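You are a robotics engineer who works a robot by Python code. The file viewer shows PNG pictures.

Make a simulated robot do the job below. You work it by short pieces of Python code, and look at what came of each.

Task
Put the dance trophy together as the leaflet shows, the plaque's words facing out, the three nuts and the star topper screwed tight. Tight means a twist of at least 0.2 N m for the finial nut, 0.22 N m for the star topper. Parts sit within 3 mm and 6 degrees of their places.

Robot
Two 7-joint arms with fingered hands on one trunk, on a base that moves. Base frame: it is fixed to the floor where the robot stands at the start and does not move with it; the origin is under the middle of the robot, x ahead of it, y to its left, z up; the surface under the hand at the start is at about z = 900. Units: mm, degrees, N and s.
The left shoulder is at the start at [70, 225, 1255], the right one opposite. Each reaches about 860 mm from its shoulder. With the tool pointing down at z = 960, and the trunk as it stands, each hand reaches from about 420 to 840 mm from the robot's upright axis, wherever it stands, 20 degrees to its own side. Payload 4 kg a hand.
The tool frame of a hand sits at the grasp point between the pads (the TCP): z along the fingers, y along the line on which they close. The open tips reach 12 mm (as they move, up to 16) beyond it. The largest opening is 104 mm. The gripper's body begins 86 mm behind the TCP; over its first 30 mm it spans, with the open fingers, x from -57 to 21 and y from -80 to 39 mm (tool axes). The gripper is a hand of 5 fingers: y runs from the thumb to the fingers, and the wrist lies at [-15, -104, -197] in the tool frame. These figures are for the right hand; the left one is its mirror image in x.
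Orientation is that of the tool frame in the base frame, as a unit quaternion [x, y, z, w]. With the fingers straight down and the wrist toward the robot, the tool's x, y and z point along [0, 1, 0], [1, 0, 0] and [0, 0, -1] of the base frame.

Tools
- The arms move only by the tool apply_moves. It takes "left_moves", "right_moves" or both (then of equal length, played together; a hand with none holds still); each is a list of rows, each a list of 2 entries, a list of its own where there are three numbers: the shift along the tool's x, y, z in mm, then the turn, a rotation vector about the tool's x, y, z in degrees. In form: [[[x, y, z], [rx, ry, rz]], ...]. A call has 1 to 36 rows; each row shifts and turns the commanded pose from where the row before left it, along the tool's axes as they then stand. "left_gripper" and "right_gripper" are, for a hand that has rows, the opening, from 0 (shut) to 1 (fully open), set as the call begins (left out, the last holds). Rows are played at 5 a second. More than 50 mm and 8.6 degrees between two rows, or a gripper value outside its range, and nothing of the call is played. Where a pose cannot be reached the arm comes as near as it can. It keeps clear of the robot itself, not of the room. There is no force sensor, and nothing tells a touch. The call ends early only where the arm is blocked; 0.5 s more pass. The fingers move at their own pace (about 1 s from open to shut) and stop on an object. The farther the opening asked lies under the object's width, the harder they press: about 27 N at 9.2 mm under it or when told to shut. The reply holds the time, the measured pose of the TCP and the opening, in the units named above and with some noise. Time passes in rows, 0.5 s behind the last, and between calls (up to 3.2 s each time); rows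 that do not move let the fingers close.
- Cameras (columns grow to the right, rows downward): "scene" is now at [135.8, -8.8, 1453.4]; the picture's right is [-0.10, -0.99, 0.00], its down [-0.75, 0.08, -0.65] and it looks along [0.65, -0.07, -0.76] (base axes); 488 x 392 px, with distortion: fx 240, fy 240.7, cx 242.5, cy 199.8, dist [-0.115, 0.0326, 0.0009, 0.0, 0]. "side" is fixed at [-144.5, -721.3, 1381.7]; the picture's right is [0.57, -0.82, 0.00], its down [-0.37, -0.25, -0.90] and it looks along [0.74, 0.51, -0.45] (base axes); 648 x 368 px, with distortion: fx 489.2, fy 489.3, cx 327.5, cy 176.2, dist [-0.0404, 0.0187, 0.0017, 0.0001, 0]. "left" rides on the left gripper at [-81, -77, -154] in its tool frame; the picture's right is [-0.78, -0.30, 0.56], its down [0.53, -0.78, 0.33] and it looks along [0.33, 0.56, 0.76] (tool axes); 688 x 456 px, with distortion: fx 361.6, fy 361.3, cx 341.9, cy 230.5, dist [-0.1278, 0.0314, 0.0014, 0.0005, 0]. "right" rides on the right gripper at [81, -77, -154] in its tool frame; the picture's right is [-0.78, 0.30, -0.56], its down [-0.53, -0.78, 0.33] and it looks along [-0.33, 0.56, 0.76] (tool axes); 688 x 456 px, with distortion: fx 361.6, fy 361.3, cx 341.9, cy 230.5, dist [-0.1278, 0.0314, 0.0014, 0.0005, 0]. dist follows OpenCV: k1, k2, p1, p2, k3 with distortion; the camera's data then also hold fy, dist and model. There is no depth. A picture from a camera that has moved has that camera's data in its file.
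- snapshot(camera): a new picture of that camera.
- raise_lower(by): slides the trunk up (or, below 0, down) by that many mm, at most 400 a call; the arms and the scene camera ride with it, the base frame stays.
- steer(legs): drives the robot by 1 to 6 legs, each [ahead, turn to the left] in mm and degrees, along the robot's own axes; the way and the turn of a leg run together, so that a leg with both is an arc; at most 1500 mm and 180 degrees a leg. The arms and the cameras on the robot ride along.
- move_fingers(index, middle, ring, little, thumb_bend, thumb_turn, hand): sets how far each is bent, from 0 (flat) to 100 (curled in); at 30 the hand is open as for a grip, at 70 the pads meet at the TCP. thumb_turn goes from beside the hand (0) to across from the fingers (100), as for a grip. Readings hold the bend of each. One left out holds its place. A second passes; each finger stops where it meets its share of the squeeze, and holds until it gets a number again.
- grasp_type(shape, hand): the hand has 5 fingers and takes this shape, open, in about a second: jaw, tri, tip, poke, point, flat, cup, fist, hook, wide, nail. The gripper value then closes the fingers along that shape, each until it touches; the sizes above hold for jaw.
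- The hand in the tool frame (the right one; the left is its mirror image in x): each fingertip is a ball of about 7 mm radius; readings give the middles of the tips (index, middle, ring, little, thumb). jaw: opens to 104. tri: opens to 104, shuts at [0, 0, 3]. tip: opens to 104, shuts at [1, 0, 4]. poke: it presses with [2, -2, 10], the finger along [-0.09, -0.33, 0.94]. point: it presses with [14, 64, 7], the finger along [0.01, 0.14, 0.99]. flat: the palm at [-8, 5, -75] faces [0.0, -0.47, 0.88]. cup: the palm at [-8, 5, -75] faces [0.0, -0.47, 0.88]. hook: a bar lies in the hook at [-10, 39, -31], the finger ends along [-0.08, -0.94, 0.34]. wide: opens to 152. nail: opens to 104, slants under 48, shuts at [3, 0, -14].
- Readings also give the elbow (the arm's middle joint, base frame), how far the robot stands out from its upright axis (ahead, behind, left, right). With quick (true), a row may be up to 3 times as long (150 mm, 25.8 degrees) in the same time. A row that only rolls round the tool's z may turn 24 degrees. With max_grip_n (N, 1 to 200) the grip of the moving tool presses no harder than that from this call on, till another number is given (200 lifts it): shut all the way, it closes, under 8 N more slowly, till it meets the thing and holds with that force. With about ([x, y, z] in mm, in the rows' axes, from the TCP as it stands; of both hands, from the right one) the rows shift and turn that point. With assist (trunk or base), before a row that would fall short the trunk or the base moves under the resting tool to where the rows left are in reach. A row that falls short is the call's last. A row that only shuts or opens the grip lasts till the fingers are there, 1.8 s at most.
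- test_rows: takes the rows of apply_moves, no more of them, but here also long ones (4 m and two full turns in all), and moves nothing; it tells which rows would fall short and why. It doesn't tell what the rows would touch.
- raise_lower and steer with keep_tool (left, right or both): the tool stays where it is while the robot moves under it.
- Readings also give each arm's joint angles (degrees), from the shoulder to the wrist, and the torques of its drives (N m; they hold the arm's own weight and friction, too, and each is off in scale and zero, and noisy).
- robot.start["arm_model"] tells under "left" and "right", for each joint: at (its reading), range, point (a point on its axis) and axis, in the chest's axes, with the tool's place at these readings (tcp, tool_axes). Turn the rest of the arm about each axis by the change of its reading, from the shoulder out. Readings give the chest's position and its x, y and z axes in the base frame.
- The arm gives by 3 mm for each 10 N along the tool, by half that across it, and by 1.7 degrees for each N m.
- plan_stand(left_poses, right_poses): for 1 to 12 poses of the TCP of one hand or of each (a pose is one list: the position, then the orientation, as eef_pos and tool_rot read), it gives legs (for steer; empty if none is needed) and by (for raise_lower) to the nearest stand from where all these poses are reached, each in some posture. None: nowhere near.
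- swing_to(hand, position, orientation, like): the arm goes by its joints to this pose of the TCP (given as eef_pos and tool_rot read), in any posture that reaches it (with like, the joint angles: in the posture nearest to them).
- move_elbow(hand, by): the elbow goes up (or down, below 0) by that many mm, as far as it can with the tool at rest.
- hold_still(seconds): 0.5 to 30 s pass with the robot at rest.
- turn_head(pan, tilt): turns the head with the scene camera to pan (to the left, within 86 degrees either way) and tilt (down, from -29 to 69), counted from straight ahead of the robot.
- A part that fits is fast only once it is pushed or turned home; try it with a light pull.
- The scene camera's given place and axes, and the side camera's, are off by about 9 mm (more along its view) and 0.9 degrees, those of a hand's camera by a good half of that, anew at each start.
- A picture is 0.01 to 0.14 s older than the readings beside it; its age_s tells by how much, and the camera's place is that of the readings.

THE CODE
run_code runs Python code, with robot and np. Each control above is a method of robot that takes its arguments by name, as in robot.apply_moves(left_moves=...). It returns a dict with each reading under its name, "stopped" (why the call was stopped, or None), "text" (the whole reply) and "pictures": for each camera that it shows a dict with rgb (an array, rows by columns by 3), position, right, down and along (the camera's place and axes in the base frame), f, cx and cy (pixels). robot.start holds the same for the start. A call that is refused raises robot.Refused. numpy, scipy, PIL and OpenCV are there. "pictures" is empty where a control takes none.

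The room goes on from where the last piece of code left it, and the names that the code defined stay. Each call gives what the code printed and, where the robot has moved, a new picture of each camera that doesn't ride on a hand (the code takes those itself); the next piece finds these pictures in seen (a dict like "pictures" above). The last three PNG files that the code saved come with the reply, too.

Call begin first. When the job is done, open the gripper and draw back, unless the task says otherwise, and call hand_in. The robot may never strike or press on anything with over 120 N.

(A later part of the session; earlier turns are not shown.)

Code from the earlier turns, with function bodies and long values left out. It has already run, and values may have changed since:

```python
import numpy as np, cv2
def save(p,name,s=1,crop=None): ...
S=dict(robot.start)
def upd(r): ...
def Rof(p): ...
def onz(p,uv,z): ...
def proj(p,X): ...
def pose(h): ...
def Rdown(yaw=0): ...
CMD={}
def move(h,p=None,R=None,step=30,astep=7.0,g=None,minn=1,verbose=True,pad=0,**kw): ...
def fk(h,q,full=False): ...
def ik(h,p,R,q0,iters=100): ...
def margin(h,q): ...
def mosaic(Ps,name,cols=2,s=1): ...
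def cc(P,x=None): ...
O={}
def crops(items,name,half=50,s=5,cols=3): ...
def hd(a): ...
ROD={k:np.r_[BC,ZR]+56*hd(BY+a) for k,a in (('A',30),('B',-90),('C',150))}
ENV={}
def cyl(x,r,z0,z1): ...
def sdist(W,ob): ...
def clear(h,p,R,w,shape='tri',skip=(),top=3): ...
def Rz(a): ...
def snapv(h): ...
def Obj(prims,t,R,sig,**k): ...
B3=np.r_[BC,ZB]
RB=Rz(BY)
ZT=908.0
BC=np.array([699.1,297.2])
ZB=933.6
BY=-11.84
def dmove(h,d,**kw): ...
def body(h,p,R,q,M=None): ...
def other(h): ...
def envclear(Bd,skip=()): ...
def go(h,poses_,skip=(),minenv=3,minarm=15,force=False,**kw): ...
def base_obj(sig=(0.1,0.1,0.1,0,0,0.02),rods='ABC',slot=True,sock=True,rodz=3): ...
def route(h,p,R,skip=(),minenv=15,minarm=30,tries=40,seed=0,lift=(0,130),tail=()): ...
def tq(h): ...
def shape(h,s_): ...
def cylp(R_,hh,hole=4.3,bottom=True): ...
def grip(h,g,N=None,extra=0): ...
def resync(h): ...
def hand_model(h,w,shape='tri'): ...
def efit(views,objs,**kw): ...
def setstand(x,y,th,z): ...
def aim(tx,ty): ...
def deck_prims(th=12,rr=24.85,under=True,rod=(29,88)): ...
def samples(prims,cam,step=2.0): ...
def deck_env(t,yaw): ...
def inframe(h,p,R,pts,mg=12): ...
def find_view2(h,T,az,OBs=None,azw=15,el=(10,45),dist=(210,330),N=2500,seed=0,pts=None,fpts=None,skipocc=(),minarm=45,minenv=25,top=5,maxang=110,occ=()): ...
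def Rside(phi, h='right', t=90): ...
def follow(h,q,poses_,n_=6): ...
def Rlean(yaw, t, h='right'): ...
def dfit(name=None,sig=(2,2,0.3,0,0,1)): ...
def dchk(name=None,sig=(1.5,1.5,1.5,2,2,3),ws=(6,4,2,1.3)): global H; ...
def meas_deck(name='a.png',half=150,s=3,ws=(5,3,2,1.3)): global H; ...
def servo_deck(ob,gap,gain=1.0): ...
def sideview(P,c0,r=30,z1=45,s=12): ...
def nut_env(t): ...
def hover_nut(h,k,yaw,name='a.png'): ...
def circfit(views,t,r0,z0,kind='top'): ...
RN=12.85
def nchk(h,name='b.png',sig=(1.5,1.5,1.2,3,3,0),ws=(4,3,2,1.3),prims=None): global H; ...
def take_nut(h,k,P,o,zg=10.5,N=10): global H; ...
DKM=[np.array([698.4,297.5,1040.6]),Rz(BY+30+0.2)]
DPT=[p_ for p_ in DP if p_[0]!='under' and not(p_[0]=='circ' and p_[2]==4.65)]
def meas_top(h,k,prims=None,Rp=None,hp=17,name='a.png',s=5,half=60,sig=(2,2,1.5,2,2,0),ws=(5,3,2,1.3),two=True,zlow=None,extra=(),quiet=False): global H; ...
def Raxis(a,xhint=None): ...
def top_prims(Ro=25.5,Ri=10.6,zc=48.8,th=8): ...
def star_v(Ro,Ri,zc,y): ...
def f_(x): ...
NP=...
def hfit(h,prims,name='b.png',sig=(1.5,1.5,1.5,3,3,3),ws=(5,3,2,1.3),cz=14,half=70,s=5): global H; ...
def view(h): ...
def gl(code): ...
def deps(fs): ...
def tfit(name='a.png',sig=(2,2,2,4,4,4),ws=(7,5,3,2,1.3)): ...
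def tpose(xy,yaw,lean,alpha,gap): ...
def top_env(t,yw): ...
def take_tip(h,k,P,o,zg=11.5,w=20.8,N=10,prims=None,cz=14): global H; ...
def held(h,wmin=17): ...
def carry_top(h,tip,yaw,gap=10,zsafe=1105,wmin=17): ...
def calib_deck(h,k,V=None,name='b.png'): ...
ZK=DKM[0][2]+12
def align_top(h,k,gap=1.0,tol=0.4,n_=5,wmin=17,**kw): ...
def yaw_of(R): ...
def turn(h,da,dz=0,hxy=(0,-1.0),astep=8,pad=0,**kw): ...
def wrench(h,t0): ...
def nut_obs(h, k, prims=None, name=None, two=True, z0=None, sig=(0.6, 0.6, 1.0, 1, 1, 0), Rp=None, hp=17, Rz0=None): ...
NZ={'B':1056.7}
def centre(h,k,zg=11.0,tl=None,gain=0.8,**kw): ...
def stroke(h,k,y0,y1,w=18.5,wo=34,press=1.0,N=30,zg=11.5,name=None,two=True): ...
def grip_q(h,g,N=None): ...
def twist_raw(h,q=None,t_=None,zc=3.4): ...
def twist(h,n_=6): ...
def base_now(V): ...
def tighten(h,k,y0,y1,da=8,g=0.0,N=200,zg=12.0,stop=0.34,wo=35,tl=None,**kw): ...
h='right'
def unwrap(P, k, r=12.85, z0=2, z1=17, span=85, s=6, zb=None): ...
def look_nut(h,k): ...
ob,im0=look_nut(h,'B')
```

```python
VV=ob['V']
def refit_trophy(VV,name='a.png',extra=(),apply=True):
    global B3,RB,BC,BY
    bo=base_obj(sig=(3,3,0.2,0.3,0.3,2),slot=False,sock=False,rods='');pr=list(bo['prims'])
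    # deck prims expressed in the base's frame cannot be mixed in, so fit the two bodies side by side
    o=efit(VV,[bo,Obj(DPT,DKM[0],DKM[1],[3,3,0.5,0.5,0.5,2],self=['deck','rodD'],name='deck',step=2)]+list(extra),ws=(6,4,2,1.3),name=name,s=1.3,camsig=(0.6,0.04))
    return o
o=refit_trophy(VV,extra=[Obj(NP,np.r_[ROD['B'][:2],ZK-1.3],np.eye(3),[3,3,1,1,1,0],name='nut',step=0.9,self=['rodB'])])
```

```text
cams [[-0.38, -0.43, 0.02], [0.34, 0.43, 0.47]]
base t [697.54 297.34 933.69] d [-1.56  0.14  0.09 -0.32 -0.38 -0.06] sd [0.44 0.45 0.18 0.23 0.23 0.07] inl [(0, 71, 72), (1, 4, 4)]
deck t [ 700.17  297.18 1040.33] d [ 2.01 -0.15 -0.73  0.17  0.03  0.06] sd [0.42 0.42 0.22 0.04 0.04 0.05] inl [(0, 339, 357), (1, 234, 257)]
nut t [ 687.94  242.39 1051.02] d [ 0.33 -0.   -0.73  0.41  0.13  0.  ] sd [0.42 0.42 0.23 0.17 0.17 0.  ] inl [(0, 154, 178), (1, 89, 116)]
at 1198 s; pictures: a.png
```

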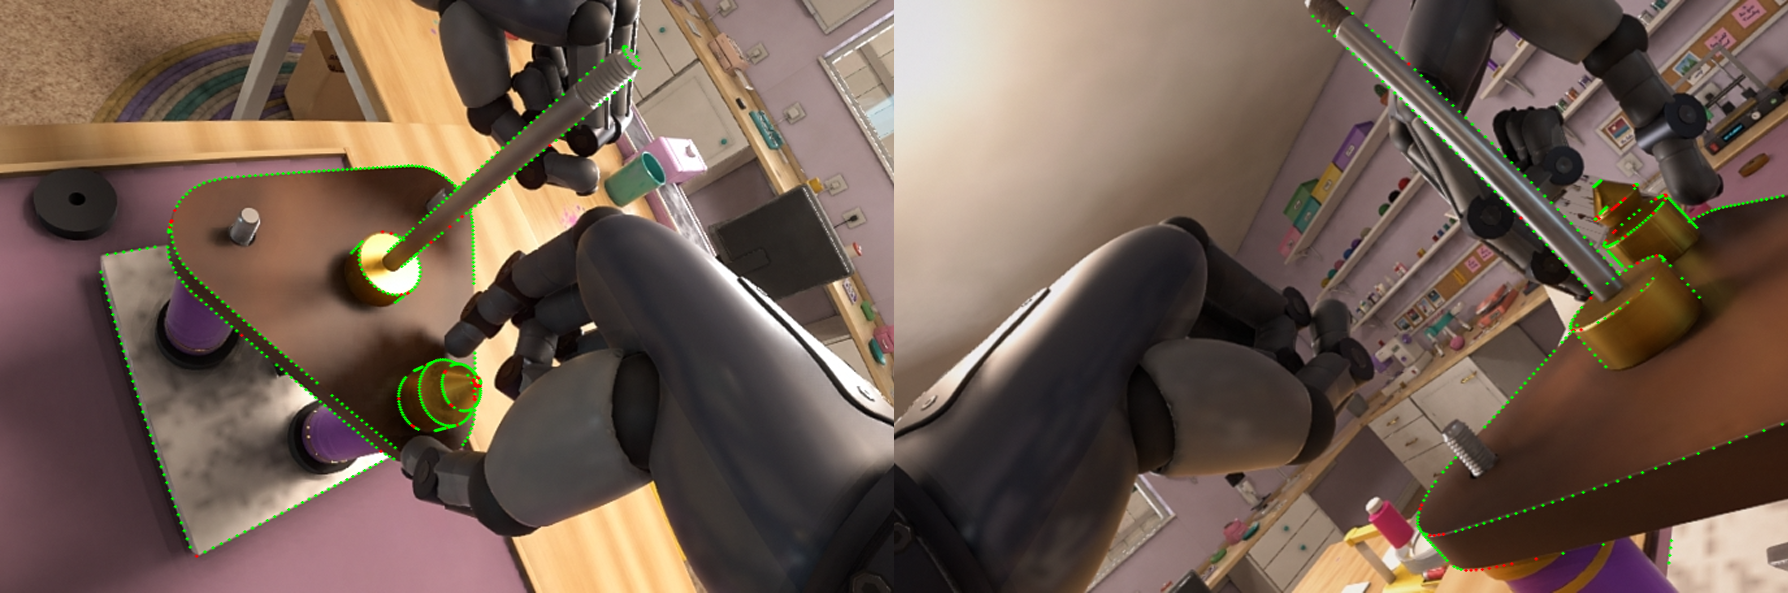

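```python
DKM[0]=np.r_[o[1]['t'][:2]-(o[2]['t'][:2]-ROD['B'][:2]),1041.06];DKM[1]=Rz(np.degrees(np.arctan2(o[1]['R'][1,0],o[1]['R'][0,0])));NZ['B']=ZK-1.3;print(DKM[0])
def seam(h,k,**kw):
    ob=nut_obs(h,k,**kw);Pl=dict(ob['V'][1]);Q=cc(Pl);Q['position']=Q['position']+ob['cams'][1]
    c_=ob['t'];d=Q['position']-c_;az=round(float(np.degrees(np.arctan2(d[1],d[0]))))
    an=np.radians(az+np.arange(-75,75,1/6));zz=np.linspace(16.5,8,60);A_,Z_=np.meshgrid(an,zz)
    q=proj(Q,np.c_[12.7*np.cos(A_).ravel(),12.7*np.sin(A_).ravel(),Z_.ravel()]+c_).astype(np.float32)
    im=cv2.remap(Pl['rgb'],q[:,0].reshape(A_.shape),q[:,1].reshape(A_.shape),cv2.INTER_CUBIC)
    pr=im.astype(float).sum(2).mean(0);from scipy.ndimage import gaussian_filter1d as gf
    hp=(gf(pr,3)-gf(pr,22))/gf(pr,22);bar=np.clip(128+900*hp,0,255).astype(np.uint8)
    out=np.vstack([np.clip(im*1.7,0,255).astype(np.uint8),np.repeat(np.repeat(bar[None,:,None],30,0),3,2),np.zeros((6,len(bar),3),np.uint8)])
    for a_ in range(0,150,10): out[-6:,a_*6]=255
    return ob,out
def tstroke(h,k,y0,da,g=0.0,N=200,zg=12.0,wo=36,tl=None,nread=6,steps=2,dz=0):
    ob,e_=centre(h,k,zg,tl=tl);b0=twist(h,5)[0];grip_q(h,g,N);upd(robot.hold_still(seconds=0.8));r_=[]
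    for i in range(steps):
        turn(h,-da/steps,dz=dz/steps);r_.append(round(0.10-twist(h,nread)[0],3))
    ft=np.array(S[h+'_fingertips']);print('twist',r_,'free',round(b0,3),'w',S[h+'_gripper_width'],ft[0],ft[1],ft[4],'e',e_)
    grip_q(h,wo/104);turn(h,y0-yaw_of(CMD[h][1]),dz=-dz);return r_
ims=[];ob,im=seam(h,'B');ims.append(im)
for i in range(2):
    tstroke(h,'B',30,32);ob,im=seam(h,'B');ims.append(im);print('gap',round(NZ['B']-ZK,2),ob['t'])
save(np.vstack(ims),'a.png',1.5)
```

```text
[ 699.84  297.18 1041.06]
twist [0.114, 0.195] free 0.091 w 16.3 [-0.6 15.1  3.9] [ -8.9  -2.8 -59. ] [  0.8 -17.3   3. ] e [ 0.47  0.06 -0.69]
gap -0.98 [ 687.31  242.51 1052.07]
twist [0.111, -0.063] free 0.085 w 0.2 [ 3.8 -6.8  0.7] [ -9.4  -2.1 -58.7] [13.9  9.  -3.6] e [0.41 0.22 0.79]
gap -1.26 [ 687.39  241.93 1051.8 ]
at 1226 s; pictures: scene, side, a.png
```

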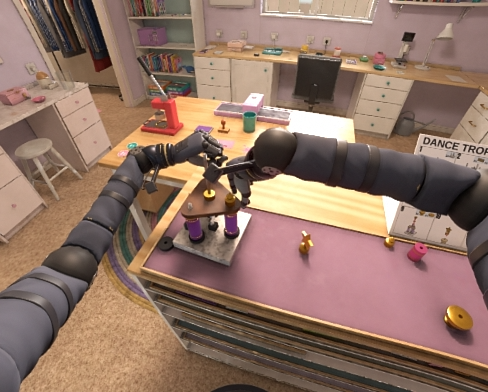

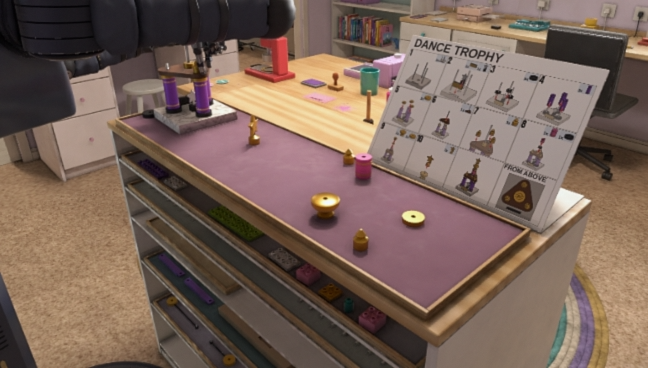

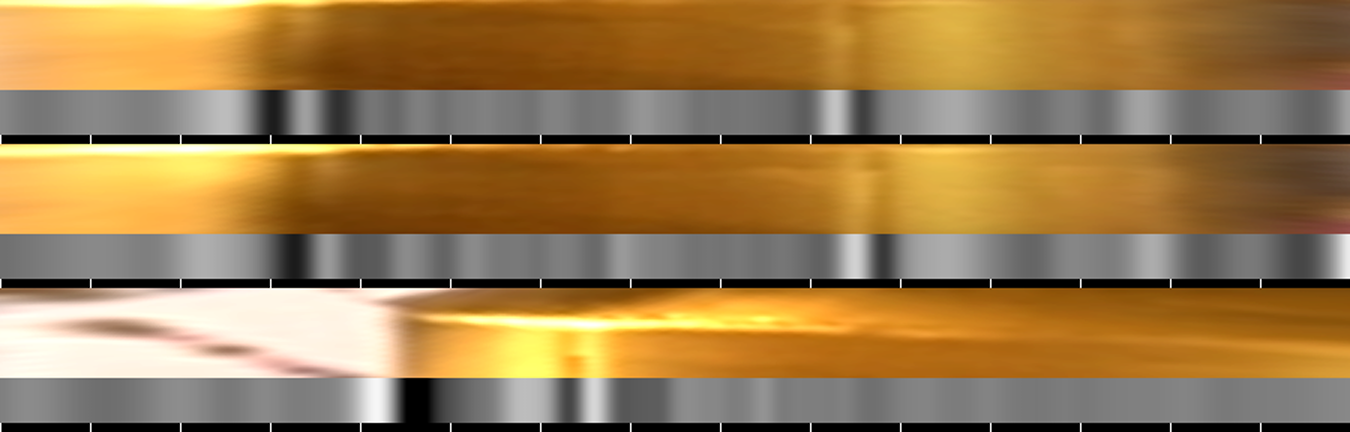

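```python
PR=snapv('right');PL=snapv('left');mosaic([PR,PL],'a.png',1,s=1.5);print(S['right_fingertips'],S['right_gripper_width'],pose('right')[0],CMD['right'][0],tq('right'))
```

```text
[[-0.7, 25.1, 4.5], [-9.3, -3.6, -47.1], [-24.5, -7.4, -55.4], [-35.2, -7.8, -61.9], [0.3, -26.6, 3.3]] 36.2 [ 689.7  242.2 1067.7] [ 691.87  241.89 1059.74] [19.13 -0.03  6.84  1.2  -0.6   0.34  0.  ]
at 1226 s; pictures: a.png
```

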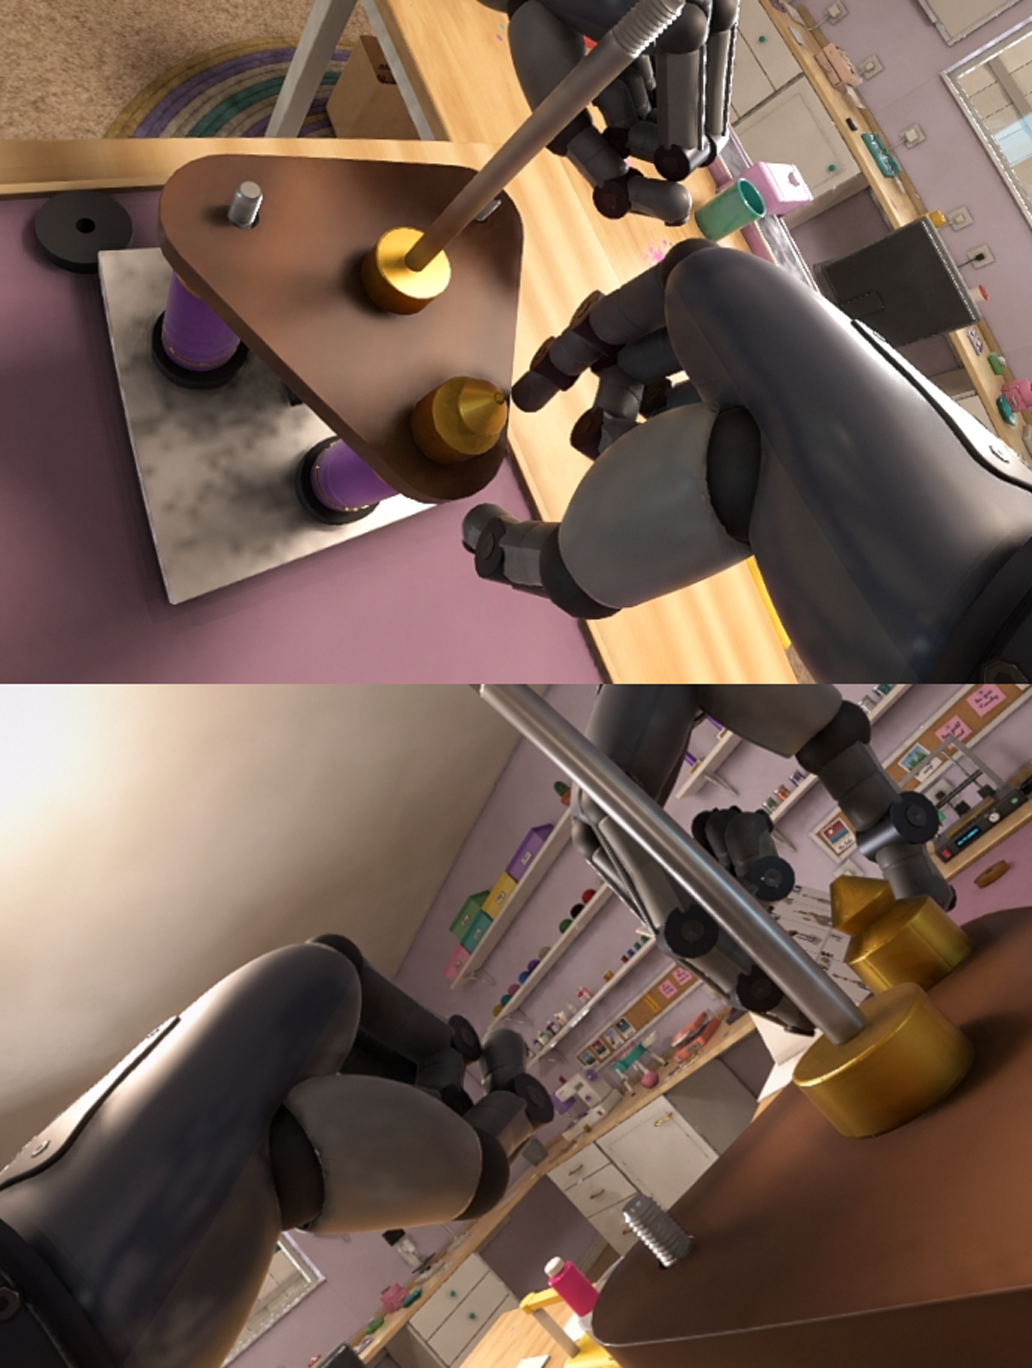

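```python
resync('right');resync('left');dmove('right',[0,-8,35],step=8,pad=1)
PR=snapv('right');PL=snapv('left');Q=cc(PR)
TK=['rodA','rodB','rodC','rodD','base','plq','ss','kA','kB','kC','pA','pB','pC','gA','gB','gC','deck','nA','nB','nC','kD','pD','gD','cupD','topD']
def shift_trophy(d,dyaw):
    global BC,BY,B3,RB
    c0=np.array(BC[:2],float);R2=Rz(dyaw)[:2,:2];f=lambda p:R2@(np.array(p[:2],float)-c0)+c0+np.array(d[:2])
    for k in TK:
        if k in ENV: ENV[k]=[(t,f(c_),(r_ if t=='c' else (r_[0]+dyaw,r_[1],r_[2])),z0,z1) for t,c_,r_,z0,z1 in ENV[k]]
    for k in ROD: ROD[k]=np.r_[f(ROD[k]),ROD[k][2]]
    DKM[0]=np.r_[f(DKM[0]),DKM[0][2]];DKM[1]=Rz(dyaw)@DKM[1];B3=np.r_[f(B3),B3[2]];RB=Rz(dyaw)@RB;BC=B3[:2].copy();BY=BY+dyaw
ENV['nB']=nut_env(np.r_[ROD['B'][:2],ZK-1.3])
# coarse start from the first picture pair: base corners as seen before the lift
save(PR,'b.png',2)
Xc=[B3+RB@[sx*84.9,sy*84.9,0] for sx,sy in ((-1,1),(-1,-1))];print(proj(Q,Xc)*2,BC,BY)
```

```text
right at [ 688.6  233.8 1101.2] err [-0.99 -1.05 -1.46] [ 0.14  0.32 -0.04] w 36.2 t 1226.8
[[142.31 408.49]
 [274.45 826.78]] [699.1 297.2] -11.84
at 1227 s; pictures: scene, side, b.png
```

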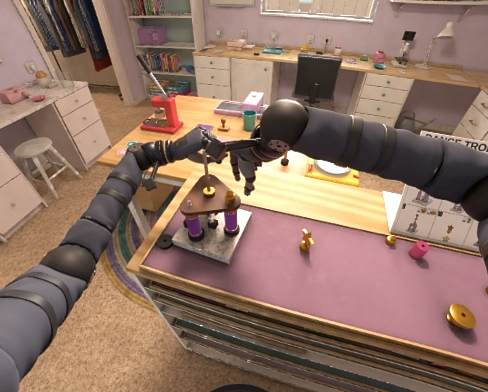

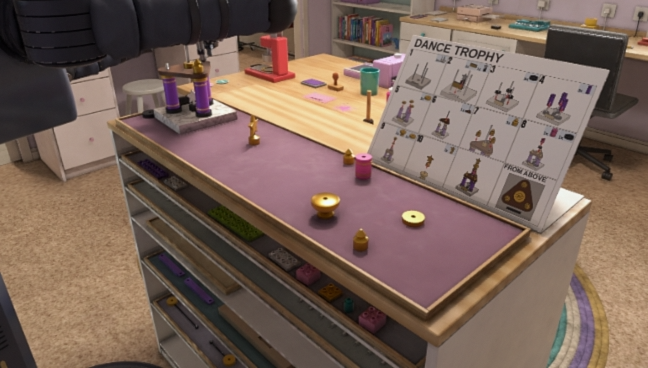

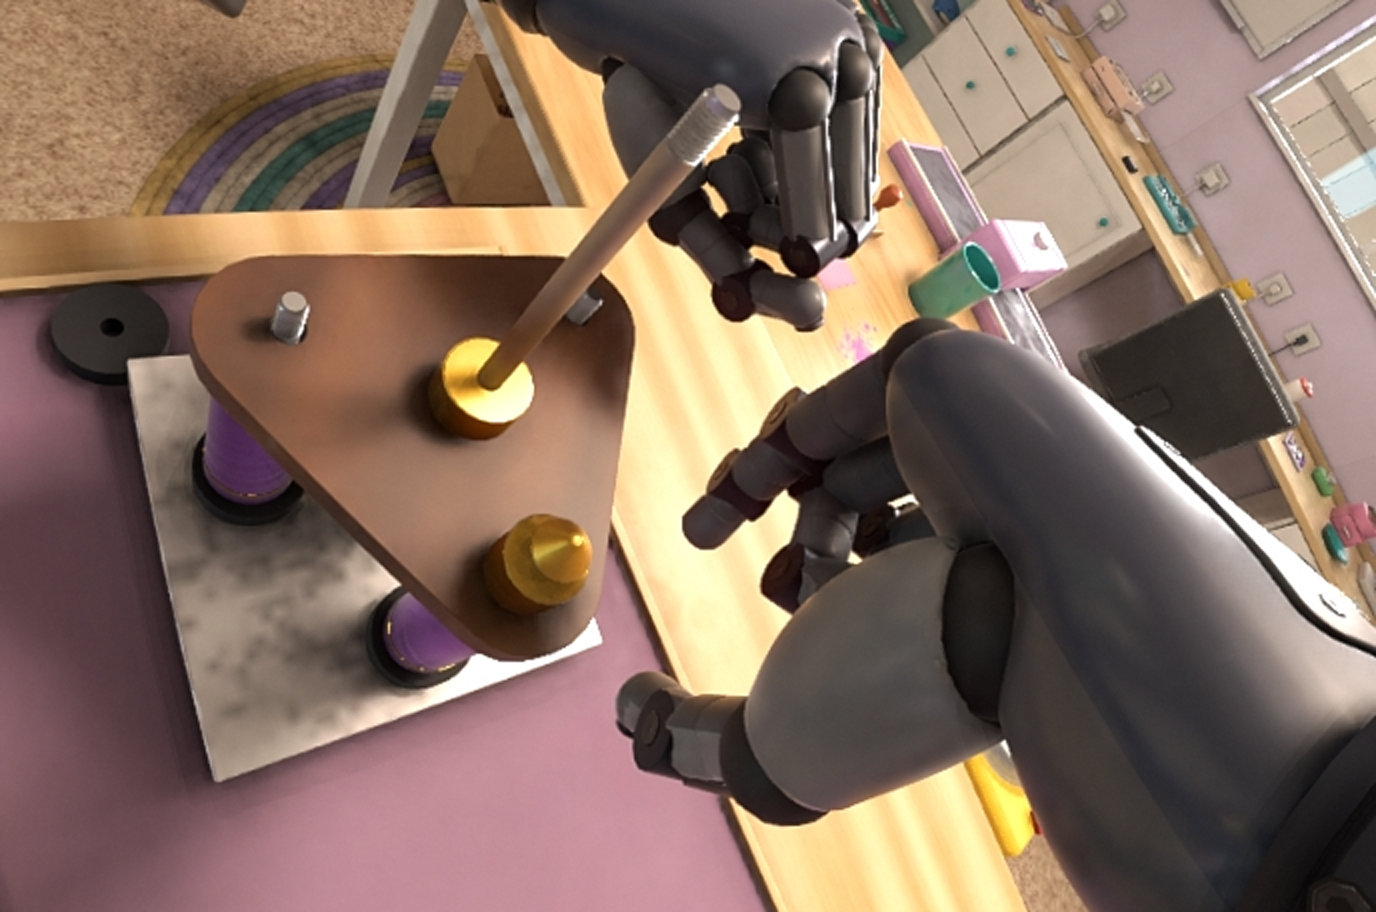

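```python
c1=onz(Q,np.array([128,359])/2-.25,ZB);c2=onz(Q,np.array([216,781])/2-.25,ZB);print(c1,c2,np.linalg.norm(c1-c2))
yw=np.degrees(np.arctan2(*(c1-c2)[1::-1]))-90;cn=(c1+c2)/2+85*hd(yw);print(cn,yw)
shift_trophy(cn[:2]-BC[:2],yw-BY)
def track(VV,name='a.png',ws=(6,4,2,1.3),extra=(),sig=3,verbose=True):
    # the whole trophy as one rigid body (base edges, free rod tips, seated nuts) plus the deck with its play
    bo=base_obj(sig=(sig,sig,0.1,0,0,sig*0.7),slot=False,sock=False,rods='');pr=list(bo['prims'])
    for kk in 'ABC':
        c_=RB.T@(ROD[kk]-B3)
        if ('n'+kk) in ENV:
            z=ZK-1.3-ZB;pr+=[('sil',c_[:2],RN,z+2,z+16.8),('circ',(c_[0],c_[1],z+17.3),RN,'top'),('circ',(c_[0],c_[1],z+26.3),8.8,'top')]
        else: pr+=[('sil',c_[:2],3.92,ZK+0.5-ZB,1065.4-ZB),('circ',(c_[0],c_[1],1068-ZB),3.05,'top')]
    bo['prims']=pr;bo['step']=1.2;bo['self']=bo['self']+['nA','nB','nC']
    o=efit(VV,[bo,Obj(DPT,DKM[0],DKM[1],[sig,sig,0.1,0,0,sig*0.7],self=['deck','rodD'],name='deck',step=2)]+list(extra),ws=ws,name=name,s=1.3,camsig=(0.6,0.04),verbose=verbose)
    shift_trophy(o[0]['d'][:2],o[0]['d'][5]);DKM[0]=np.r_[o[1]['t'][:2],1041.06];DKM[1]=Rz(np.degrees(np.arctan2(o[1]['R'][1,0],o[1]['R'][0,0])));ROD['D']=np.r_[DKM[0][:2],1041.06+141.7]
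    print('trophy at',BC,round(BY,2),'deck rel',DKM[0][:2]-BC);return o
o=track([PR,PL],extra=[Obj(cylp(22,12,bottom=False),np.r_[O['kL'][:2],ZT],np.eye(3),[3,3,0.3,0,0,0],self=['kL'],name='kL')])
O['kL']=np.r_[o[2]['t'][:2],ZT+12];ENV['kL']=[cyl(O['kL'],22,ZT,ZT+12)]
print('gap disc-base',sdist(O['kL'][None]-[0,0,5],ENV['base'][0])-22)
```

```text
[637.52 420.22 933.6 ] [590.87 257.38 933.6 ] 169.38831554856893
[695.91 315.4  933.6 ] -15.984848103707264
cams [[-0.75, -0.33, 0.62], [0.76, 0.36, 0.33]]
base t [695.4  315.21 933.53] d [-0.51 -0.19 -0.07 -0.    0.    0.3 ] sd [0.42 0.42 0.07 0.   0.   0.05] inl [(0, 230, 257), (1, 80, 120)]
deck t [ 696.11  314.99 1041.12] d [-0.54 -0.33  0.06  0.    0.    0.24] sd [0.42 0.42 0.07 0.   0.   0.05] inl [(0, 384, 406), (1, 187, 210)]
kL t [639.95 443.03 907.93] d [ 0.75 -0.26 -0.07  0.   -0.    0.  ] sd [0.44 0.46 0.29 0.   0.   0.  ] inl [(0, 75, 83)]
trophy at [695.4  315.21] -15.69 deck rel [ 0.71 -0.21]
gap disc-base [1.26]
at 1227 s; pictures: a.png
```

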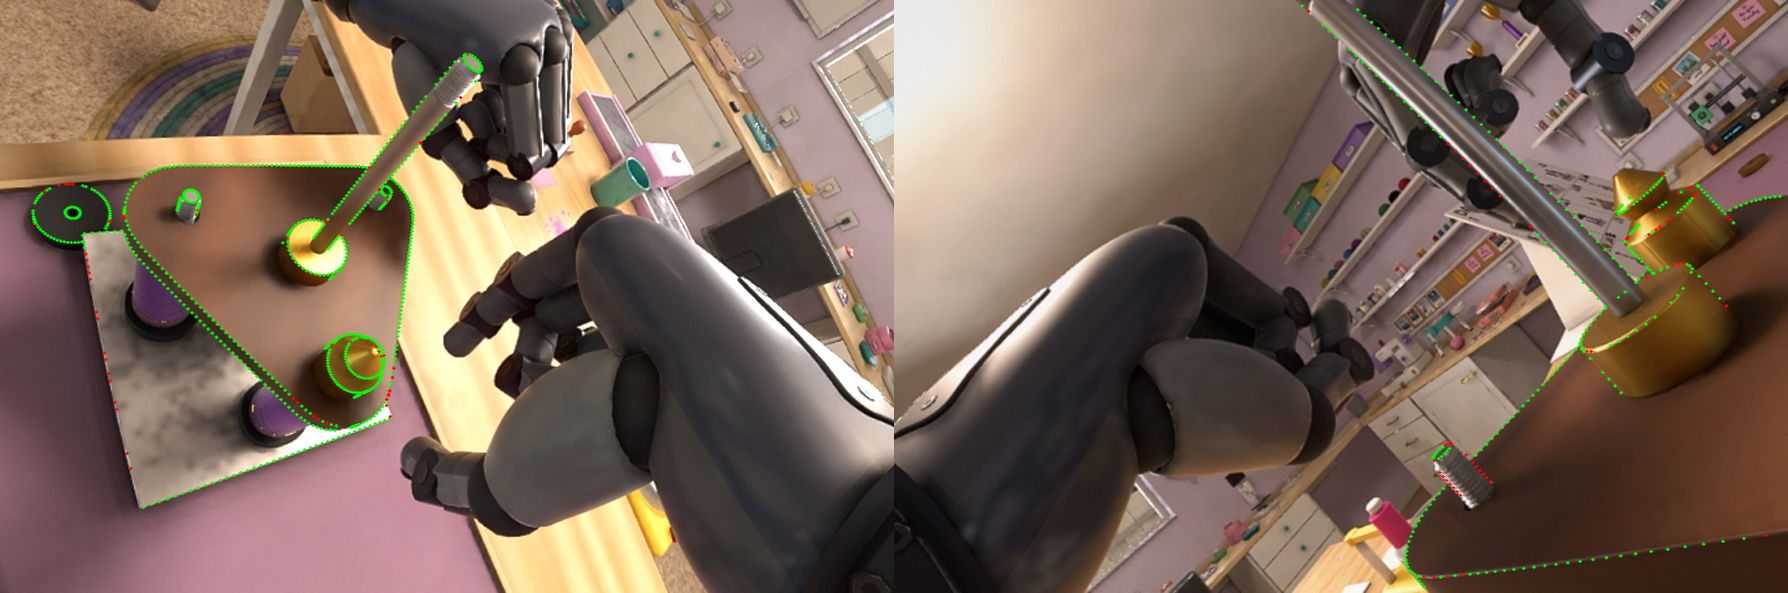

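```python
print(envclear(body('left',*CMD['left'],S['left_joint angles'])))
shape(h,'tri');grip(h,0.35,200);resync(h)
pB=np.r_[ROD['B'][:2],ZK-1.3+12+3.8];R=Rdown(24)
print([clear(h,pB+[0,0,z],R,36,'tri',top=3) for z in (0,15)])
go(h,[(pB+[0,0,32],R),(pB+[0,0,4],R)],step=8,pad=1,minenv=0);resync(h)
TLT=(0,-0.2,3.7);NZ['B']=ZK-1.3
ob,e_=centre(h,'B',11.5,tl=TLT,gain=1.0);ob,e_=centre(h,'B',11.5,tl=TLT,name='b.png');print(e_)
ob,im=seam(h,'B');ims=[im];save(im,'a.png',1.5);print(ob['t'],ob['cams'])
```

```text
(24.56702216210838, 'rodA')
right w 37.2 [8.6, 24.5, 3.4] [-8.9, 25.3, 3.6] [-0.3, -26.4, 3.0] None
[[('deck', 3.5), ('nB', 5.6), ('rodB', 14.5)], [('nB', 8.2), ('rodB', 17.3), ('rodD', 17.5)]]
path (4.6, 'nB') 35 right at [ 679.9  261.  1072.2] err [-0.36 -0.29  0.64] [ 0.32  0.07 -0.01] w 37.6 t 1232.3
[ 0.84  0.24 -0.59]
[ 680.03  261.3  1051.9 ] [array([-0.45, -1.4 ,  0.93]), array([0.82, 0.48, 0.34])]
at 1234 s; pictures: scene, side, b.png, a.png
```

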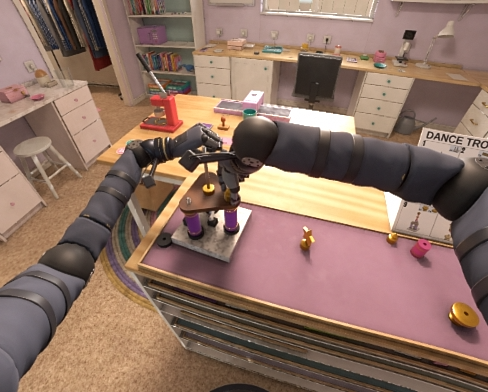

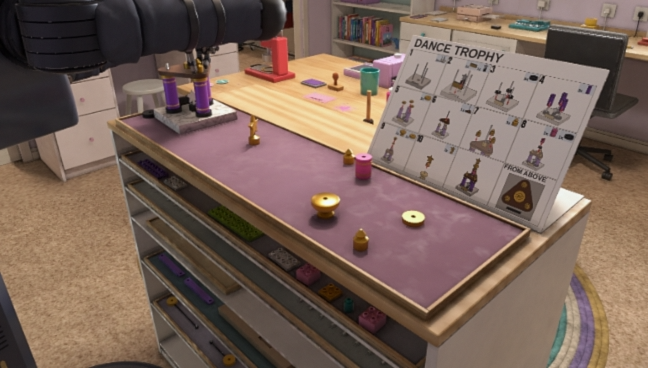

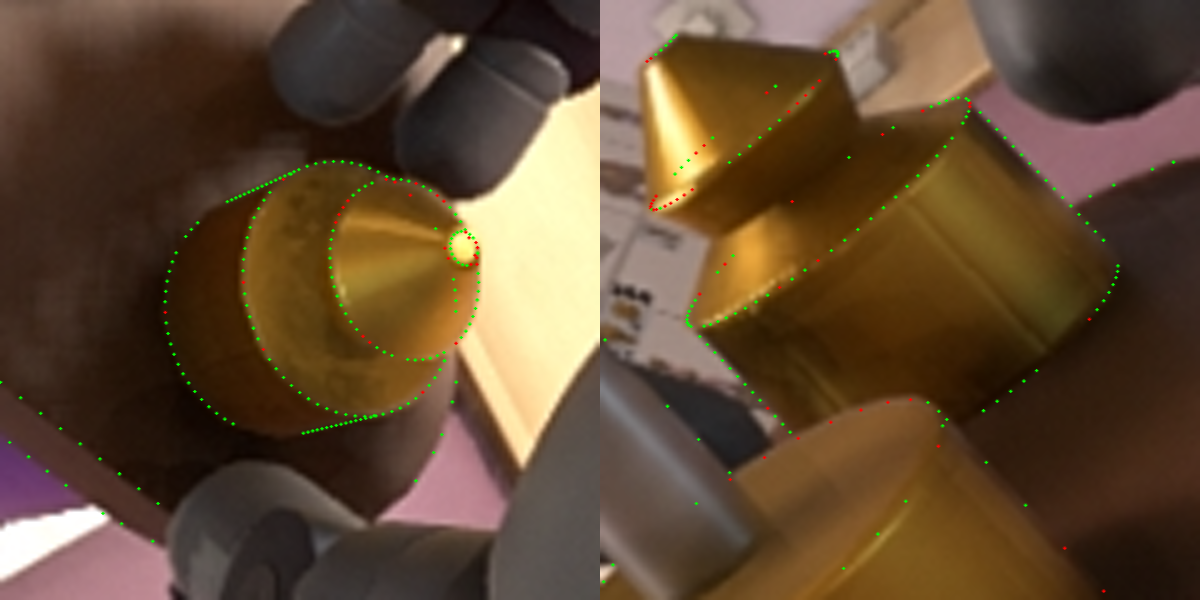

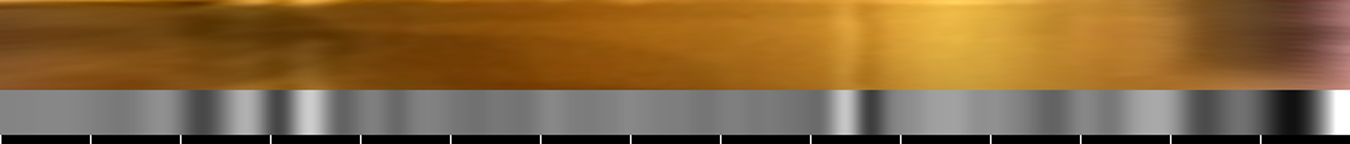

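```python
def tight2(h,k,steps=4,da=8,w=15,N=200,dz=0.0,stop=0.36,nread=4,wmin=11,hxy=(0,-0.5)):
    b0=twist(h,5)[0];d0=base_now([snapv(other(h))]);grip_q(h,w/104,N);upd(robot.hold_still(seconds=0.8));ft=np.array(S[h+'_fingertips']);m0=twist(h,3)[0]
    print('free',round(b0,3),'closed',round(b0-m0,3),'w',S[h+'_gripper_width'],ft[0],ft[1],ft[4]);out=[]
    for i in range(steps):
        turn(h,-da,dz=dz if i==0 else 0,hxy=hxy);first=twist_raw(h)[0];m_=twist(h,nread);d_=base_now([snapv(other(h))])-d0;ft=np.array(S[h+'_fingertips']);out.append(b0-m_[0])
        print('  yaw',round(yaw_of(CMD[h][1])),'twist',round(b0-m_[0],3),'first',round(b0-first,2),'w',S[h+'_gripper_width'],ft[0],ft[1],ft[4],'trophy',d_[[0,1,5]])
        if b0-m_[0]>stop or abs(d_[5])>1.5 or np.linalg.norm(d_[:2])>2.5 or S[h+'_gripper_width']<wmin: break
    return out
out=tight2(h,'B',steps=5)
PR=snapv(h);crops([(PR,PR['TP'])],'b.png',half=70,s=5,cols=1)
grip_q(h,37/104);turn(h,24-yaw_of(CMD[h][1]));ob,im=seam(h,'B');ims.append(im);save(np.vstack(ims),'a.png',1.5);print(ob['t'],ob['cams'])
```

```text
free 0.105 closed 0.013 w 18.2 [ 9.1 15.4  3.8] [-8.7 14.1  2.8] [  0.8 -18.5   1.4]
  yaw 16 twist 0.08 first 0.05 w 17.9 [ 9.  15.5  3.5] [-9.6 15.   3.6] [ -1.2 -17.4   2. ] trophy [ 0.02  0.14 -0.03]
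  yaw 8 twist 0.056 first 0.09 w 17.9 [ 8.  14.3  3.8] [-9.2 15.3  4.5] [  2.  -18.2   2.4] trophy [ 0.24  0.16 -0.06]
  yaw 0 twist 0.029 first 0.02 w 17.3 [ 9.2 13.9  4.1] [-8.2 15.8  4.5] [  0.3 -17.8   2.7] trophy [ 0.44  0.04 -0.25]
  yaw -8 twist 0.048 first 0.06 w 17.9 [ 9.  14.5  3.3] [-8.7 14.2  3.5] [  0.  -17.8   3.3] trophy [ 0.21 -0.38 -0.03]
  yaw -16 twist 0.034 first -0.01 w 18.4 [ 8.1 15.4  3.9] [-8.5 14.2  3.1] [ -1.1 -18.    3.3] trophy [ 0.19 -0.33 -0.07]
crop 0 origin 274 231
[ 679.98  261.3  1051.88] [array([-0.8 , -0.64, -0.14]), array([ 0.21, -0.09,  0.21])]
at 1253 s; pictures: scene, side, b.png, a.png
```

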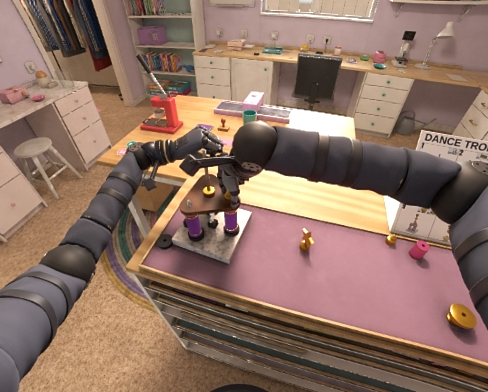

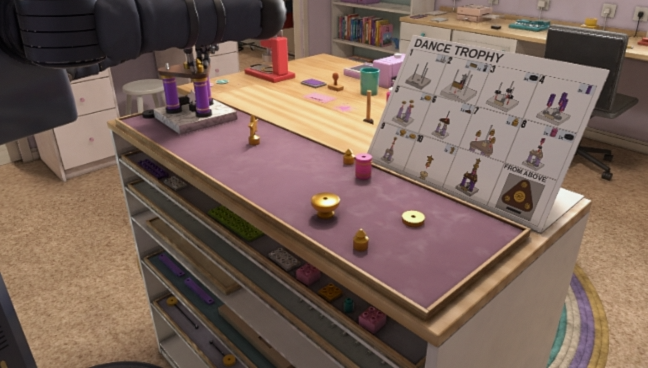

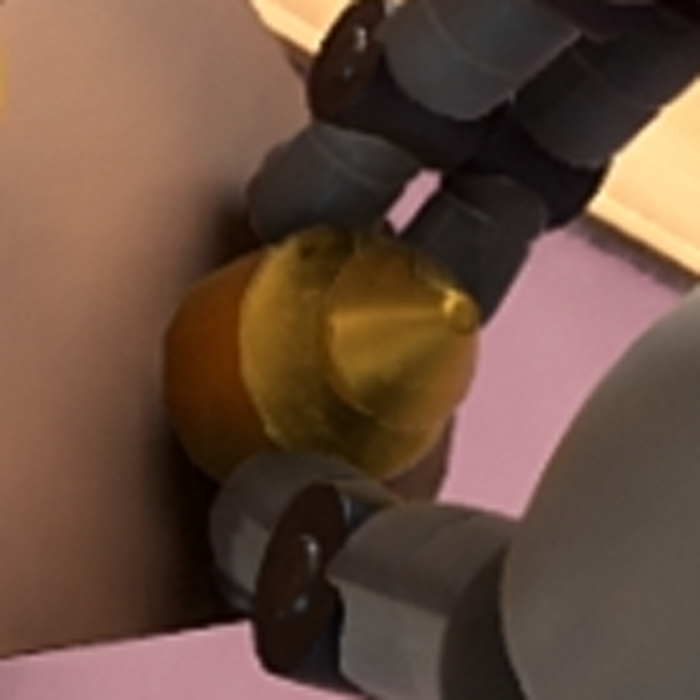

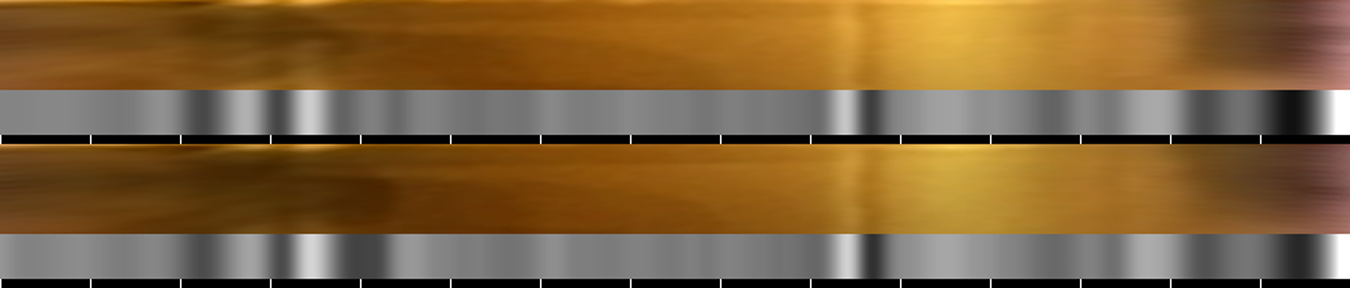

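```python
ob,e_=centre(h,'B',10.8,tl=TLT,gain=1.0);ob,e_=centre(h,'B',10.8,tl=TLT);print(e_)
out=tight2(h,'B',steps=5,w=4,wmin=8)
PR=snapv(h);crops([(PR,PR['TP'])],'b.png',half=70,s=5,cols=1);print(S['right_bend'])
grip_q(h,37/104);turn(h,24-yaw_of(CMD[h][1]));ob,im=seam(h,'B');ims.append(im);save(np.vstack(ims),'a.png',1.5);print(ob['t'],ob['cams'])
```

```text
[ 0.1   0.34 -0.72]
free 0.091 closed 0.057 w 14.3 [ 8.4 13.8  3.5] [-6.7 11.5  3.8] [ -0.5 -16.8   2.3]
  yaw 16 twist 0.144 first 0.19 w 13.3 [10.8 14.8  3.7] [-9.2  8.4  2.4] [ -0.2 -15.7   1.5] trophy [ 0.3  -1.3   2.12]
crop 0 origin 274 231
[64.0, 70.0, 100.0, 100.0, 62.0, 100.0]
[ 679.86  261.43 1052.02] [array([-0.5 , -0.28,  0.31]), array([-0.03,  0.31,  0.3 ])]
at 1263 s; pictures: scene, side, b.png, a.png
```

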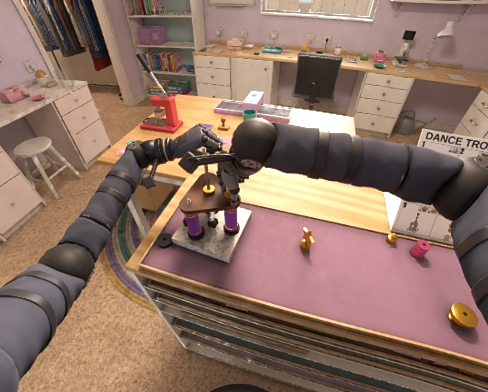

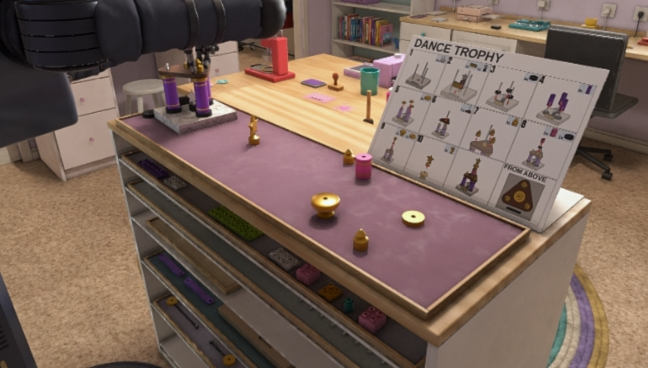

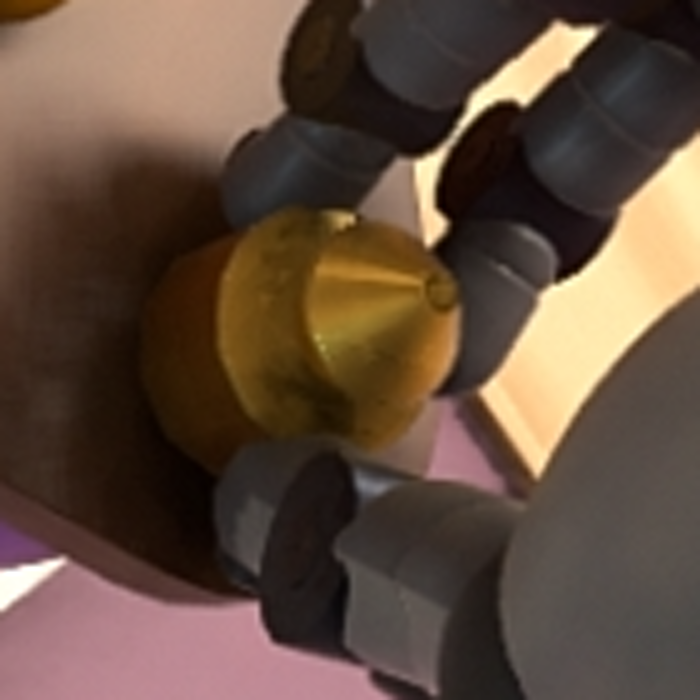

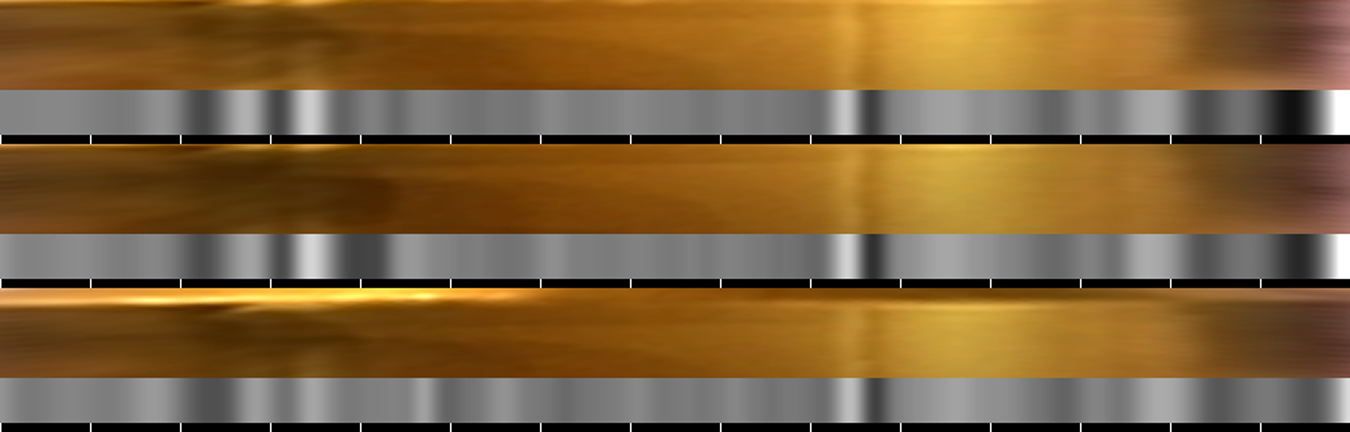

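```python
resync(h);dmove(h,[0,-5,40],step=8,pad=1,verbose=False);shape(h,'tip');grip(h,0.35);resync(h)
o=track([snapv('right'),snapv('left')],name=None,ws=(4,2,1.3),sig=1.5,verbose=False)
def lean_pose(h,k,yaw,t,zg,z0=None):
    R=Rlean(yaw,t,h);return np.r_[ROD[k][:2],(ZK-1.3 if z0 is None else z0)+zg]-R@[0,-0.8,3.5],R
for t in (50,60,70):
    row=[]
    for yaw in (45,30,15,0,-15):
        p,R=lean_pose(h,'B',yaw,t,11);M=hand_model(h,26,'tip');far=np.linalg.norm(M[:,:3]-[0,0,3.5],axis=1)>32;Hs=np.c_[M[:,:3]@R.T+p,M[:,3]]
        q,ok=ik(h,p,R,[45,30,-55,95,110,-45,10]);e_=envclear(Hs[far],skip=('nB','rodB'));row.append((yaw,round(e_[0],1),e_[1],ok,round(margin(h,q).min()),round(q[5])))
    print(t,row)
```

```text
right w 34.1 [1.2, 23.0, 4.2] [-8.8, -2.4, -48.0] [0.7, -25.4, 2.6] None
trophy at [695.   316.07] -15.72 deck rel [ 0.71 -0.36]
50 [(45, 8.9, 'deck', True, 45, -60), (30, 8.9, 'deck', True, 53, -46), (15, 9.0, 'deck', True, 41, -40), (0, 11.4, 'deck', True, 33, -54), (-15, 11.4, 'deck', True, 27, -72)]
60 [(45, 7.4, 'deck', True, 44, -62), (30, 7.4, 'deck', True, 52, -44), (15, 7.6, 'deck', True, 43, -32), (0, 10.0, 'deck', True, 33, -45), (-15, 10.0, 'deck', True, 26, -62)]
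70 [(45, 5.7, 'deck', True, 42, -64), (30, 5.7, 'deck', True, 50, -45), (15, 6.1, 'deck', True, 45, -24), (0, 8.0, 'deck', True, 34, -35), (-15, 8.0, 'deck', True, 27, -50)]
at 1267 s; pictures: scene, side
```

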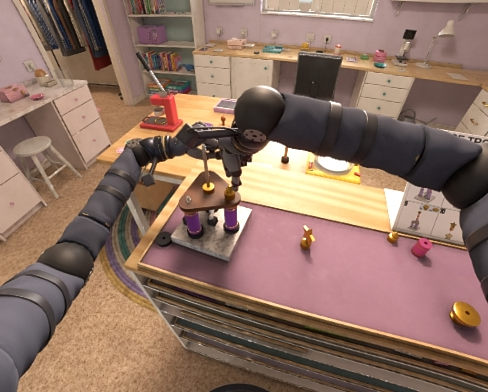

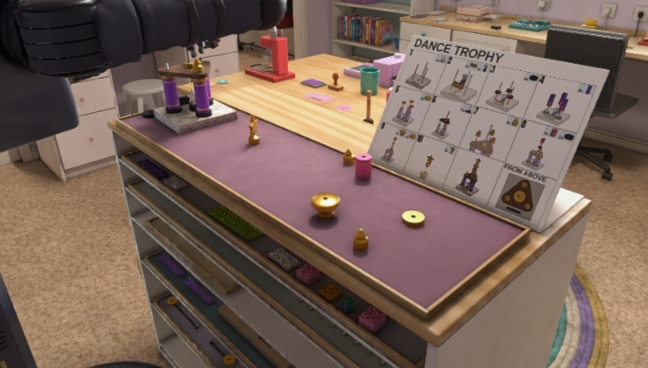

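```python
TLP=np.array([0.2,-0.8,3.5])
def turn(h,da,dz=0,hxy=None,astep=8,pad=0,tl=None,**kw):
    tl=(np.r_[hxy,3.5] if hxy is not None else TLP*[1 if h=='right' else -1,1,1]) if tl is None else np.array(tl)
    p0,R0_=CMD[h];c_=p0+R0_@tl;R=Rz(da)@R0_
    return move(h,c_-R@tl+[0,0,dz],R,astep=astep,verbose=False,pad=pad,**kw)
def avg_tq(h,n_=6):
    T=[tq(h)]
    for i in range(n_-1): upd(robot.hold_still(seconds=0.5));T.append(tq(h))
    return np.mean(T,0),np.std(T,0)
def wr(h,dt,sig=(0.25,0.25,0.15,0.12,0.025,0.025,0.02)):
    P_,R_,pts,axs=fk(h,S[h+'_joint angles'],True);c_=P_+R_@[0,0,3.5];J=np.vstack([np.cross(axs,c_-pts).T/1000,axs.T]);y=R_[:,1];hx=np.cross(y,[0,0,1.])
    A=np.vstack([J.T/np.array(sig)[:,None],np.r_[0,0,0,y]/0.02,np.r_[0,0,0,hx]/0.08]);x=np.linalg.lstsq(A,np.r_[dt/np.array(sig),0,0],rcond=None)[0];sd=np.sqrt(np.diag(np.linalg.inv(A.T@A)))
    return x[:3],-x[5],float(x[3:]@hx),sd[5]
p,R=lean_pose(h,'B',36,60,11);out_=hd(36-90)
go(h,route(h,p+out_*35+[0,0,35],R,tail=[(p,R)],minenv=12),pad=1);resync(h);go(h,[(p+out_*12+[0,0,8],R),(p+[0,0,2],R)],step=6,pad=1,minenv=0);resync(h)
ob,e_=centre(h,'B',11,tl=TLP,gain=1.0);ob,e_=centre(h,'B',11,tl=TLP,name='b.png');print(e_,S['right_joint angles'],S['right_elbow'])
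BL={}
for i in range(4):
    turn(h,-8);m_,s_=avg_tq(h,6);BL[round(yaw_of(CMD[h][1]))]=(m_,np.array(S[h+'_joint angles']));print(round(yaw_of(CMD[h][1])),m_,s_)
turn(h,32);ob,im=seam(h,'B');ims=[im];save(im,'a.png',1.5)
```

```text
path (18.1, 'nB') 38 right at [ 703.7  232.  1099.8] err [0.87 0.13 0.29] [0.11 0.38 0.36] w 36.2 t 1269.6
path (4.0, 'nB') 37 right at [ 680.7  261.1 1066.5] err [-1.55  0.92 -0.01] [0.11 0.38 0.36] w 36.2 t 1272.2
[-0.76 -0.02  1.78] [59.5, 26.1, -59.7, 81.5, 109.0, -51.0, 17.5] [475.9, -154.9, 1104.9]
28 [19.01  0.38  6.41  3.13  0.38  0.75 -0.08] [0.26 0.19 0.11 0.12 0.03 0.04 0.02]
20 [18.12  0.43  6.64  2.89  0.19  0.88 -0.1 ] [0.22 0.22 0.07 0.05 0.03 0.04 0.03]
12 [17.54  0.56  6.59  2.88 -0.03  0.95 -0.12] [0.12 0.16 0.03 0.06 0.04 0.02 0.02]
4 [16.73  0.76  6.29  3.23 -0.23  0.89 -0.09] [0.14 0.38 0.07 0.13 0.03 0.05 0.03]
at 1288 s; pictures: scene, side, b.png, a.png
```

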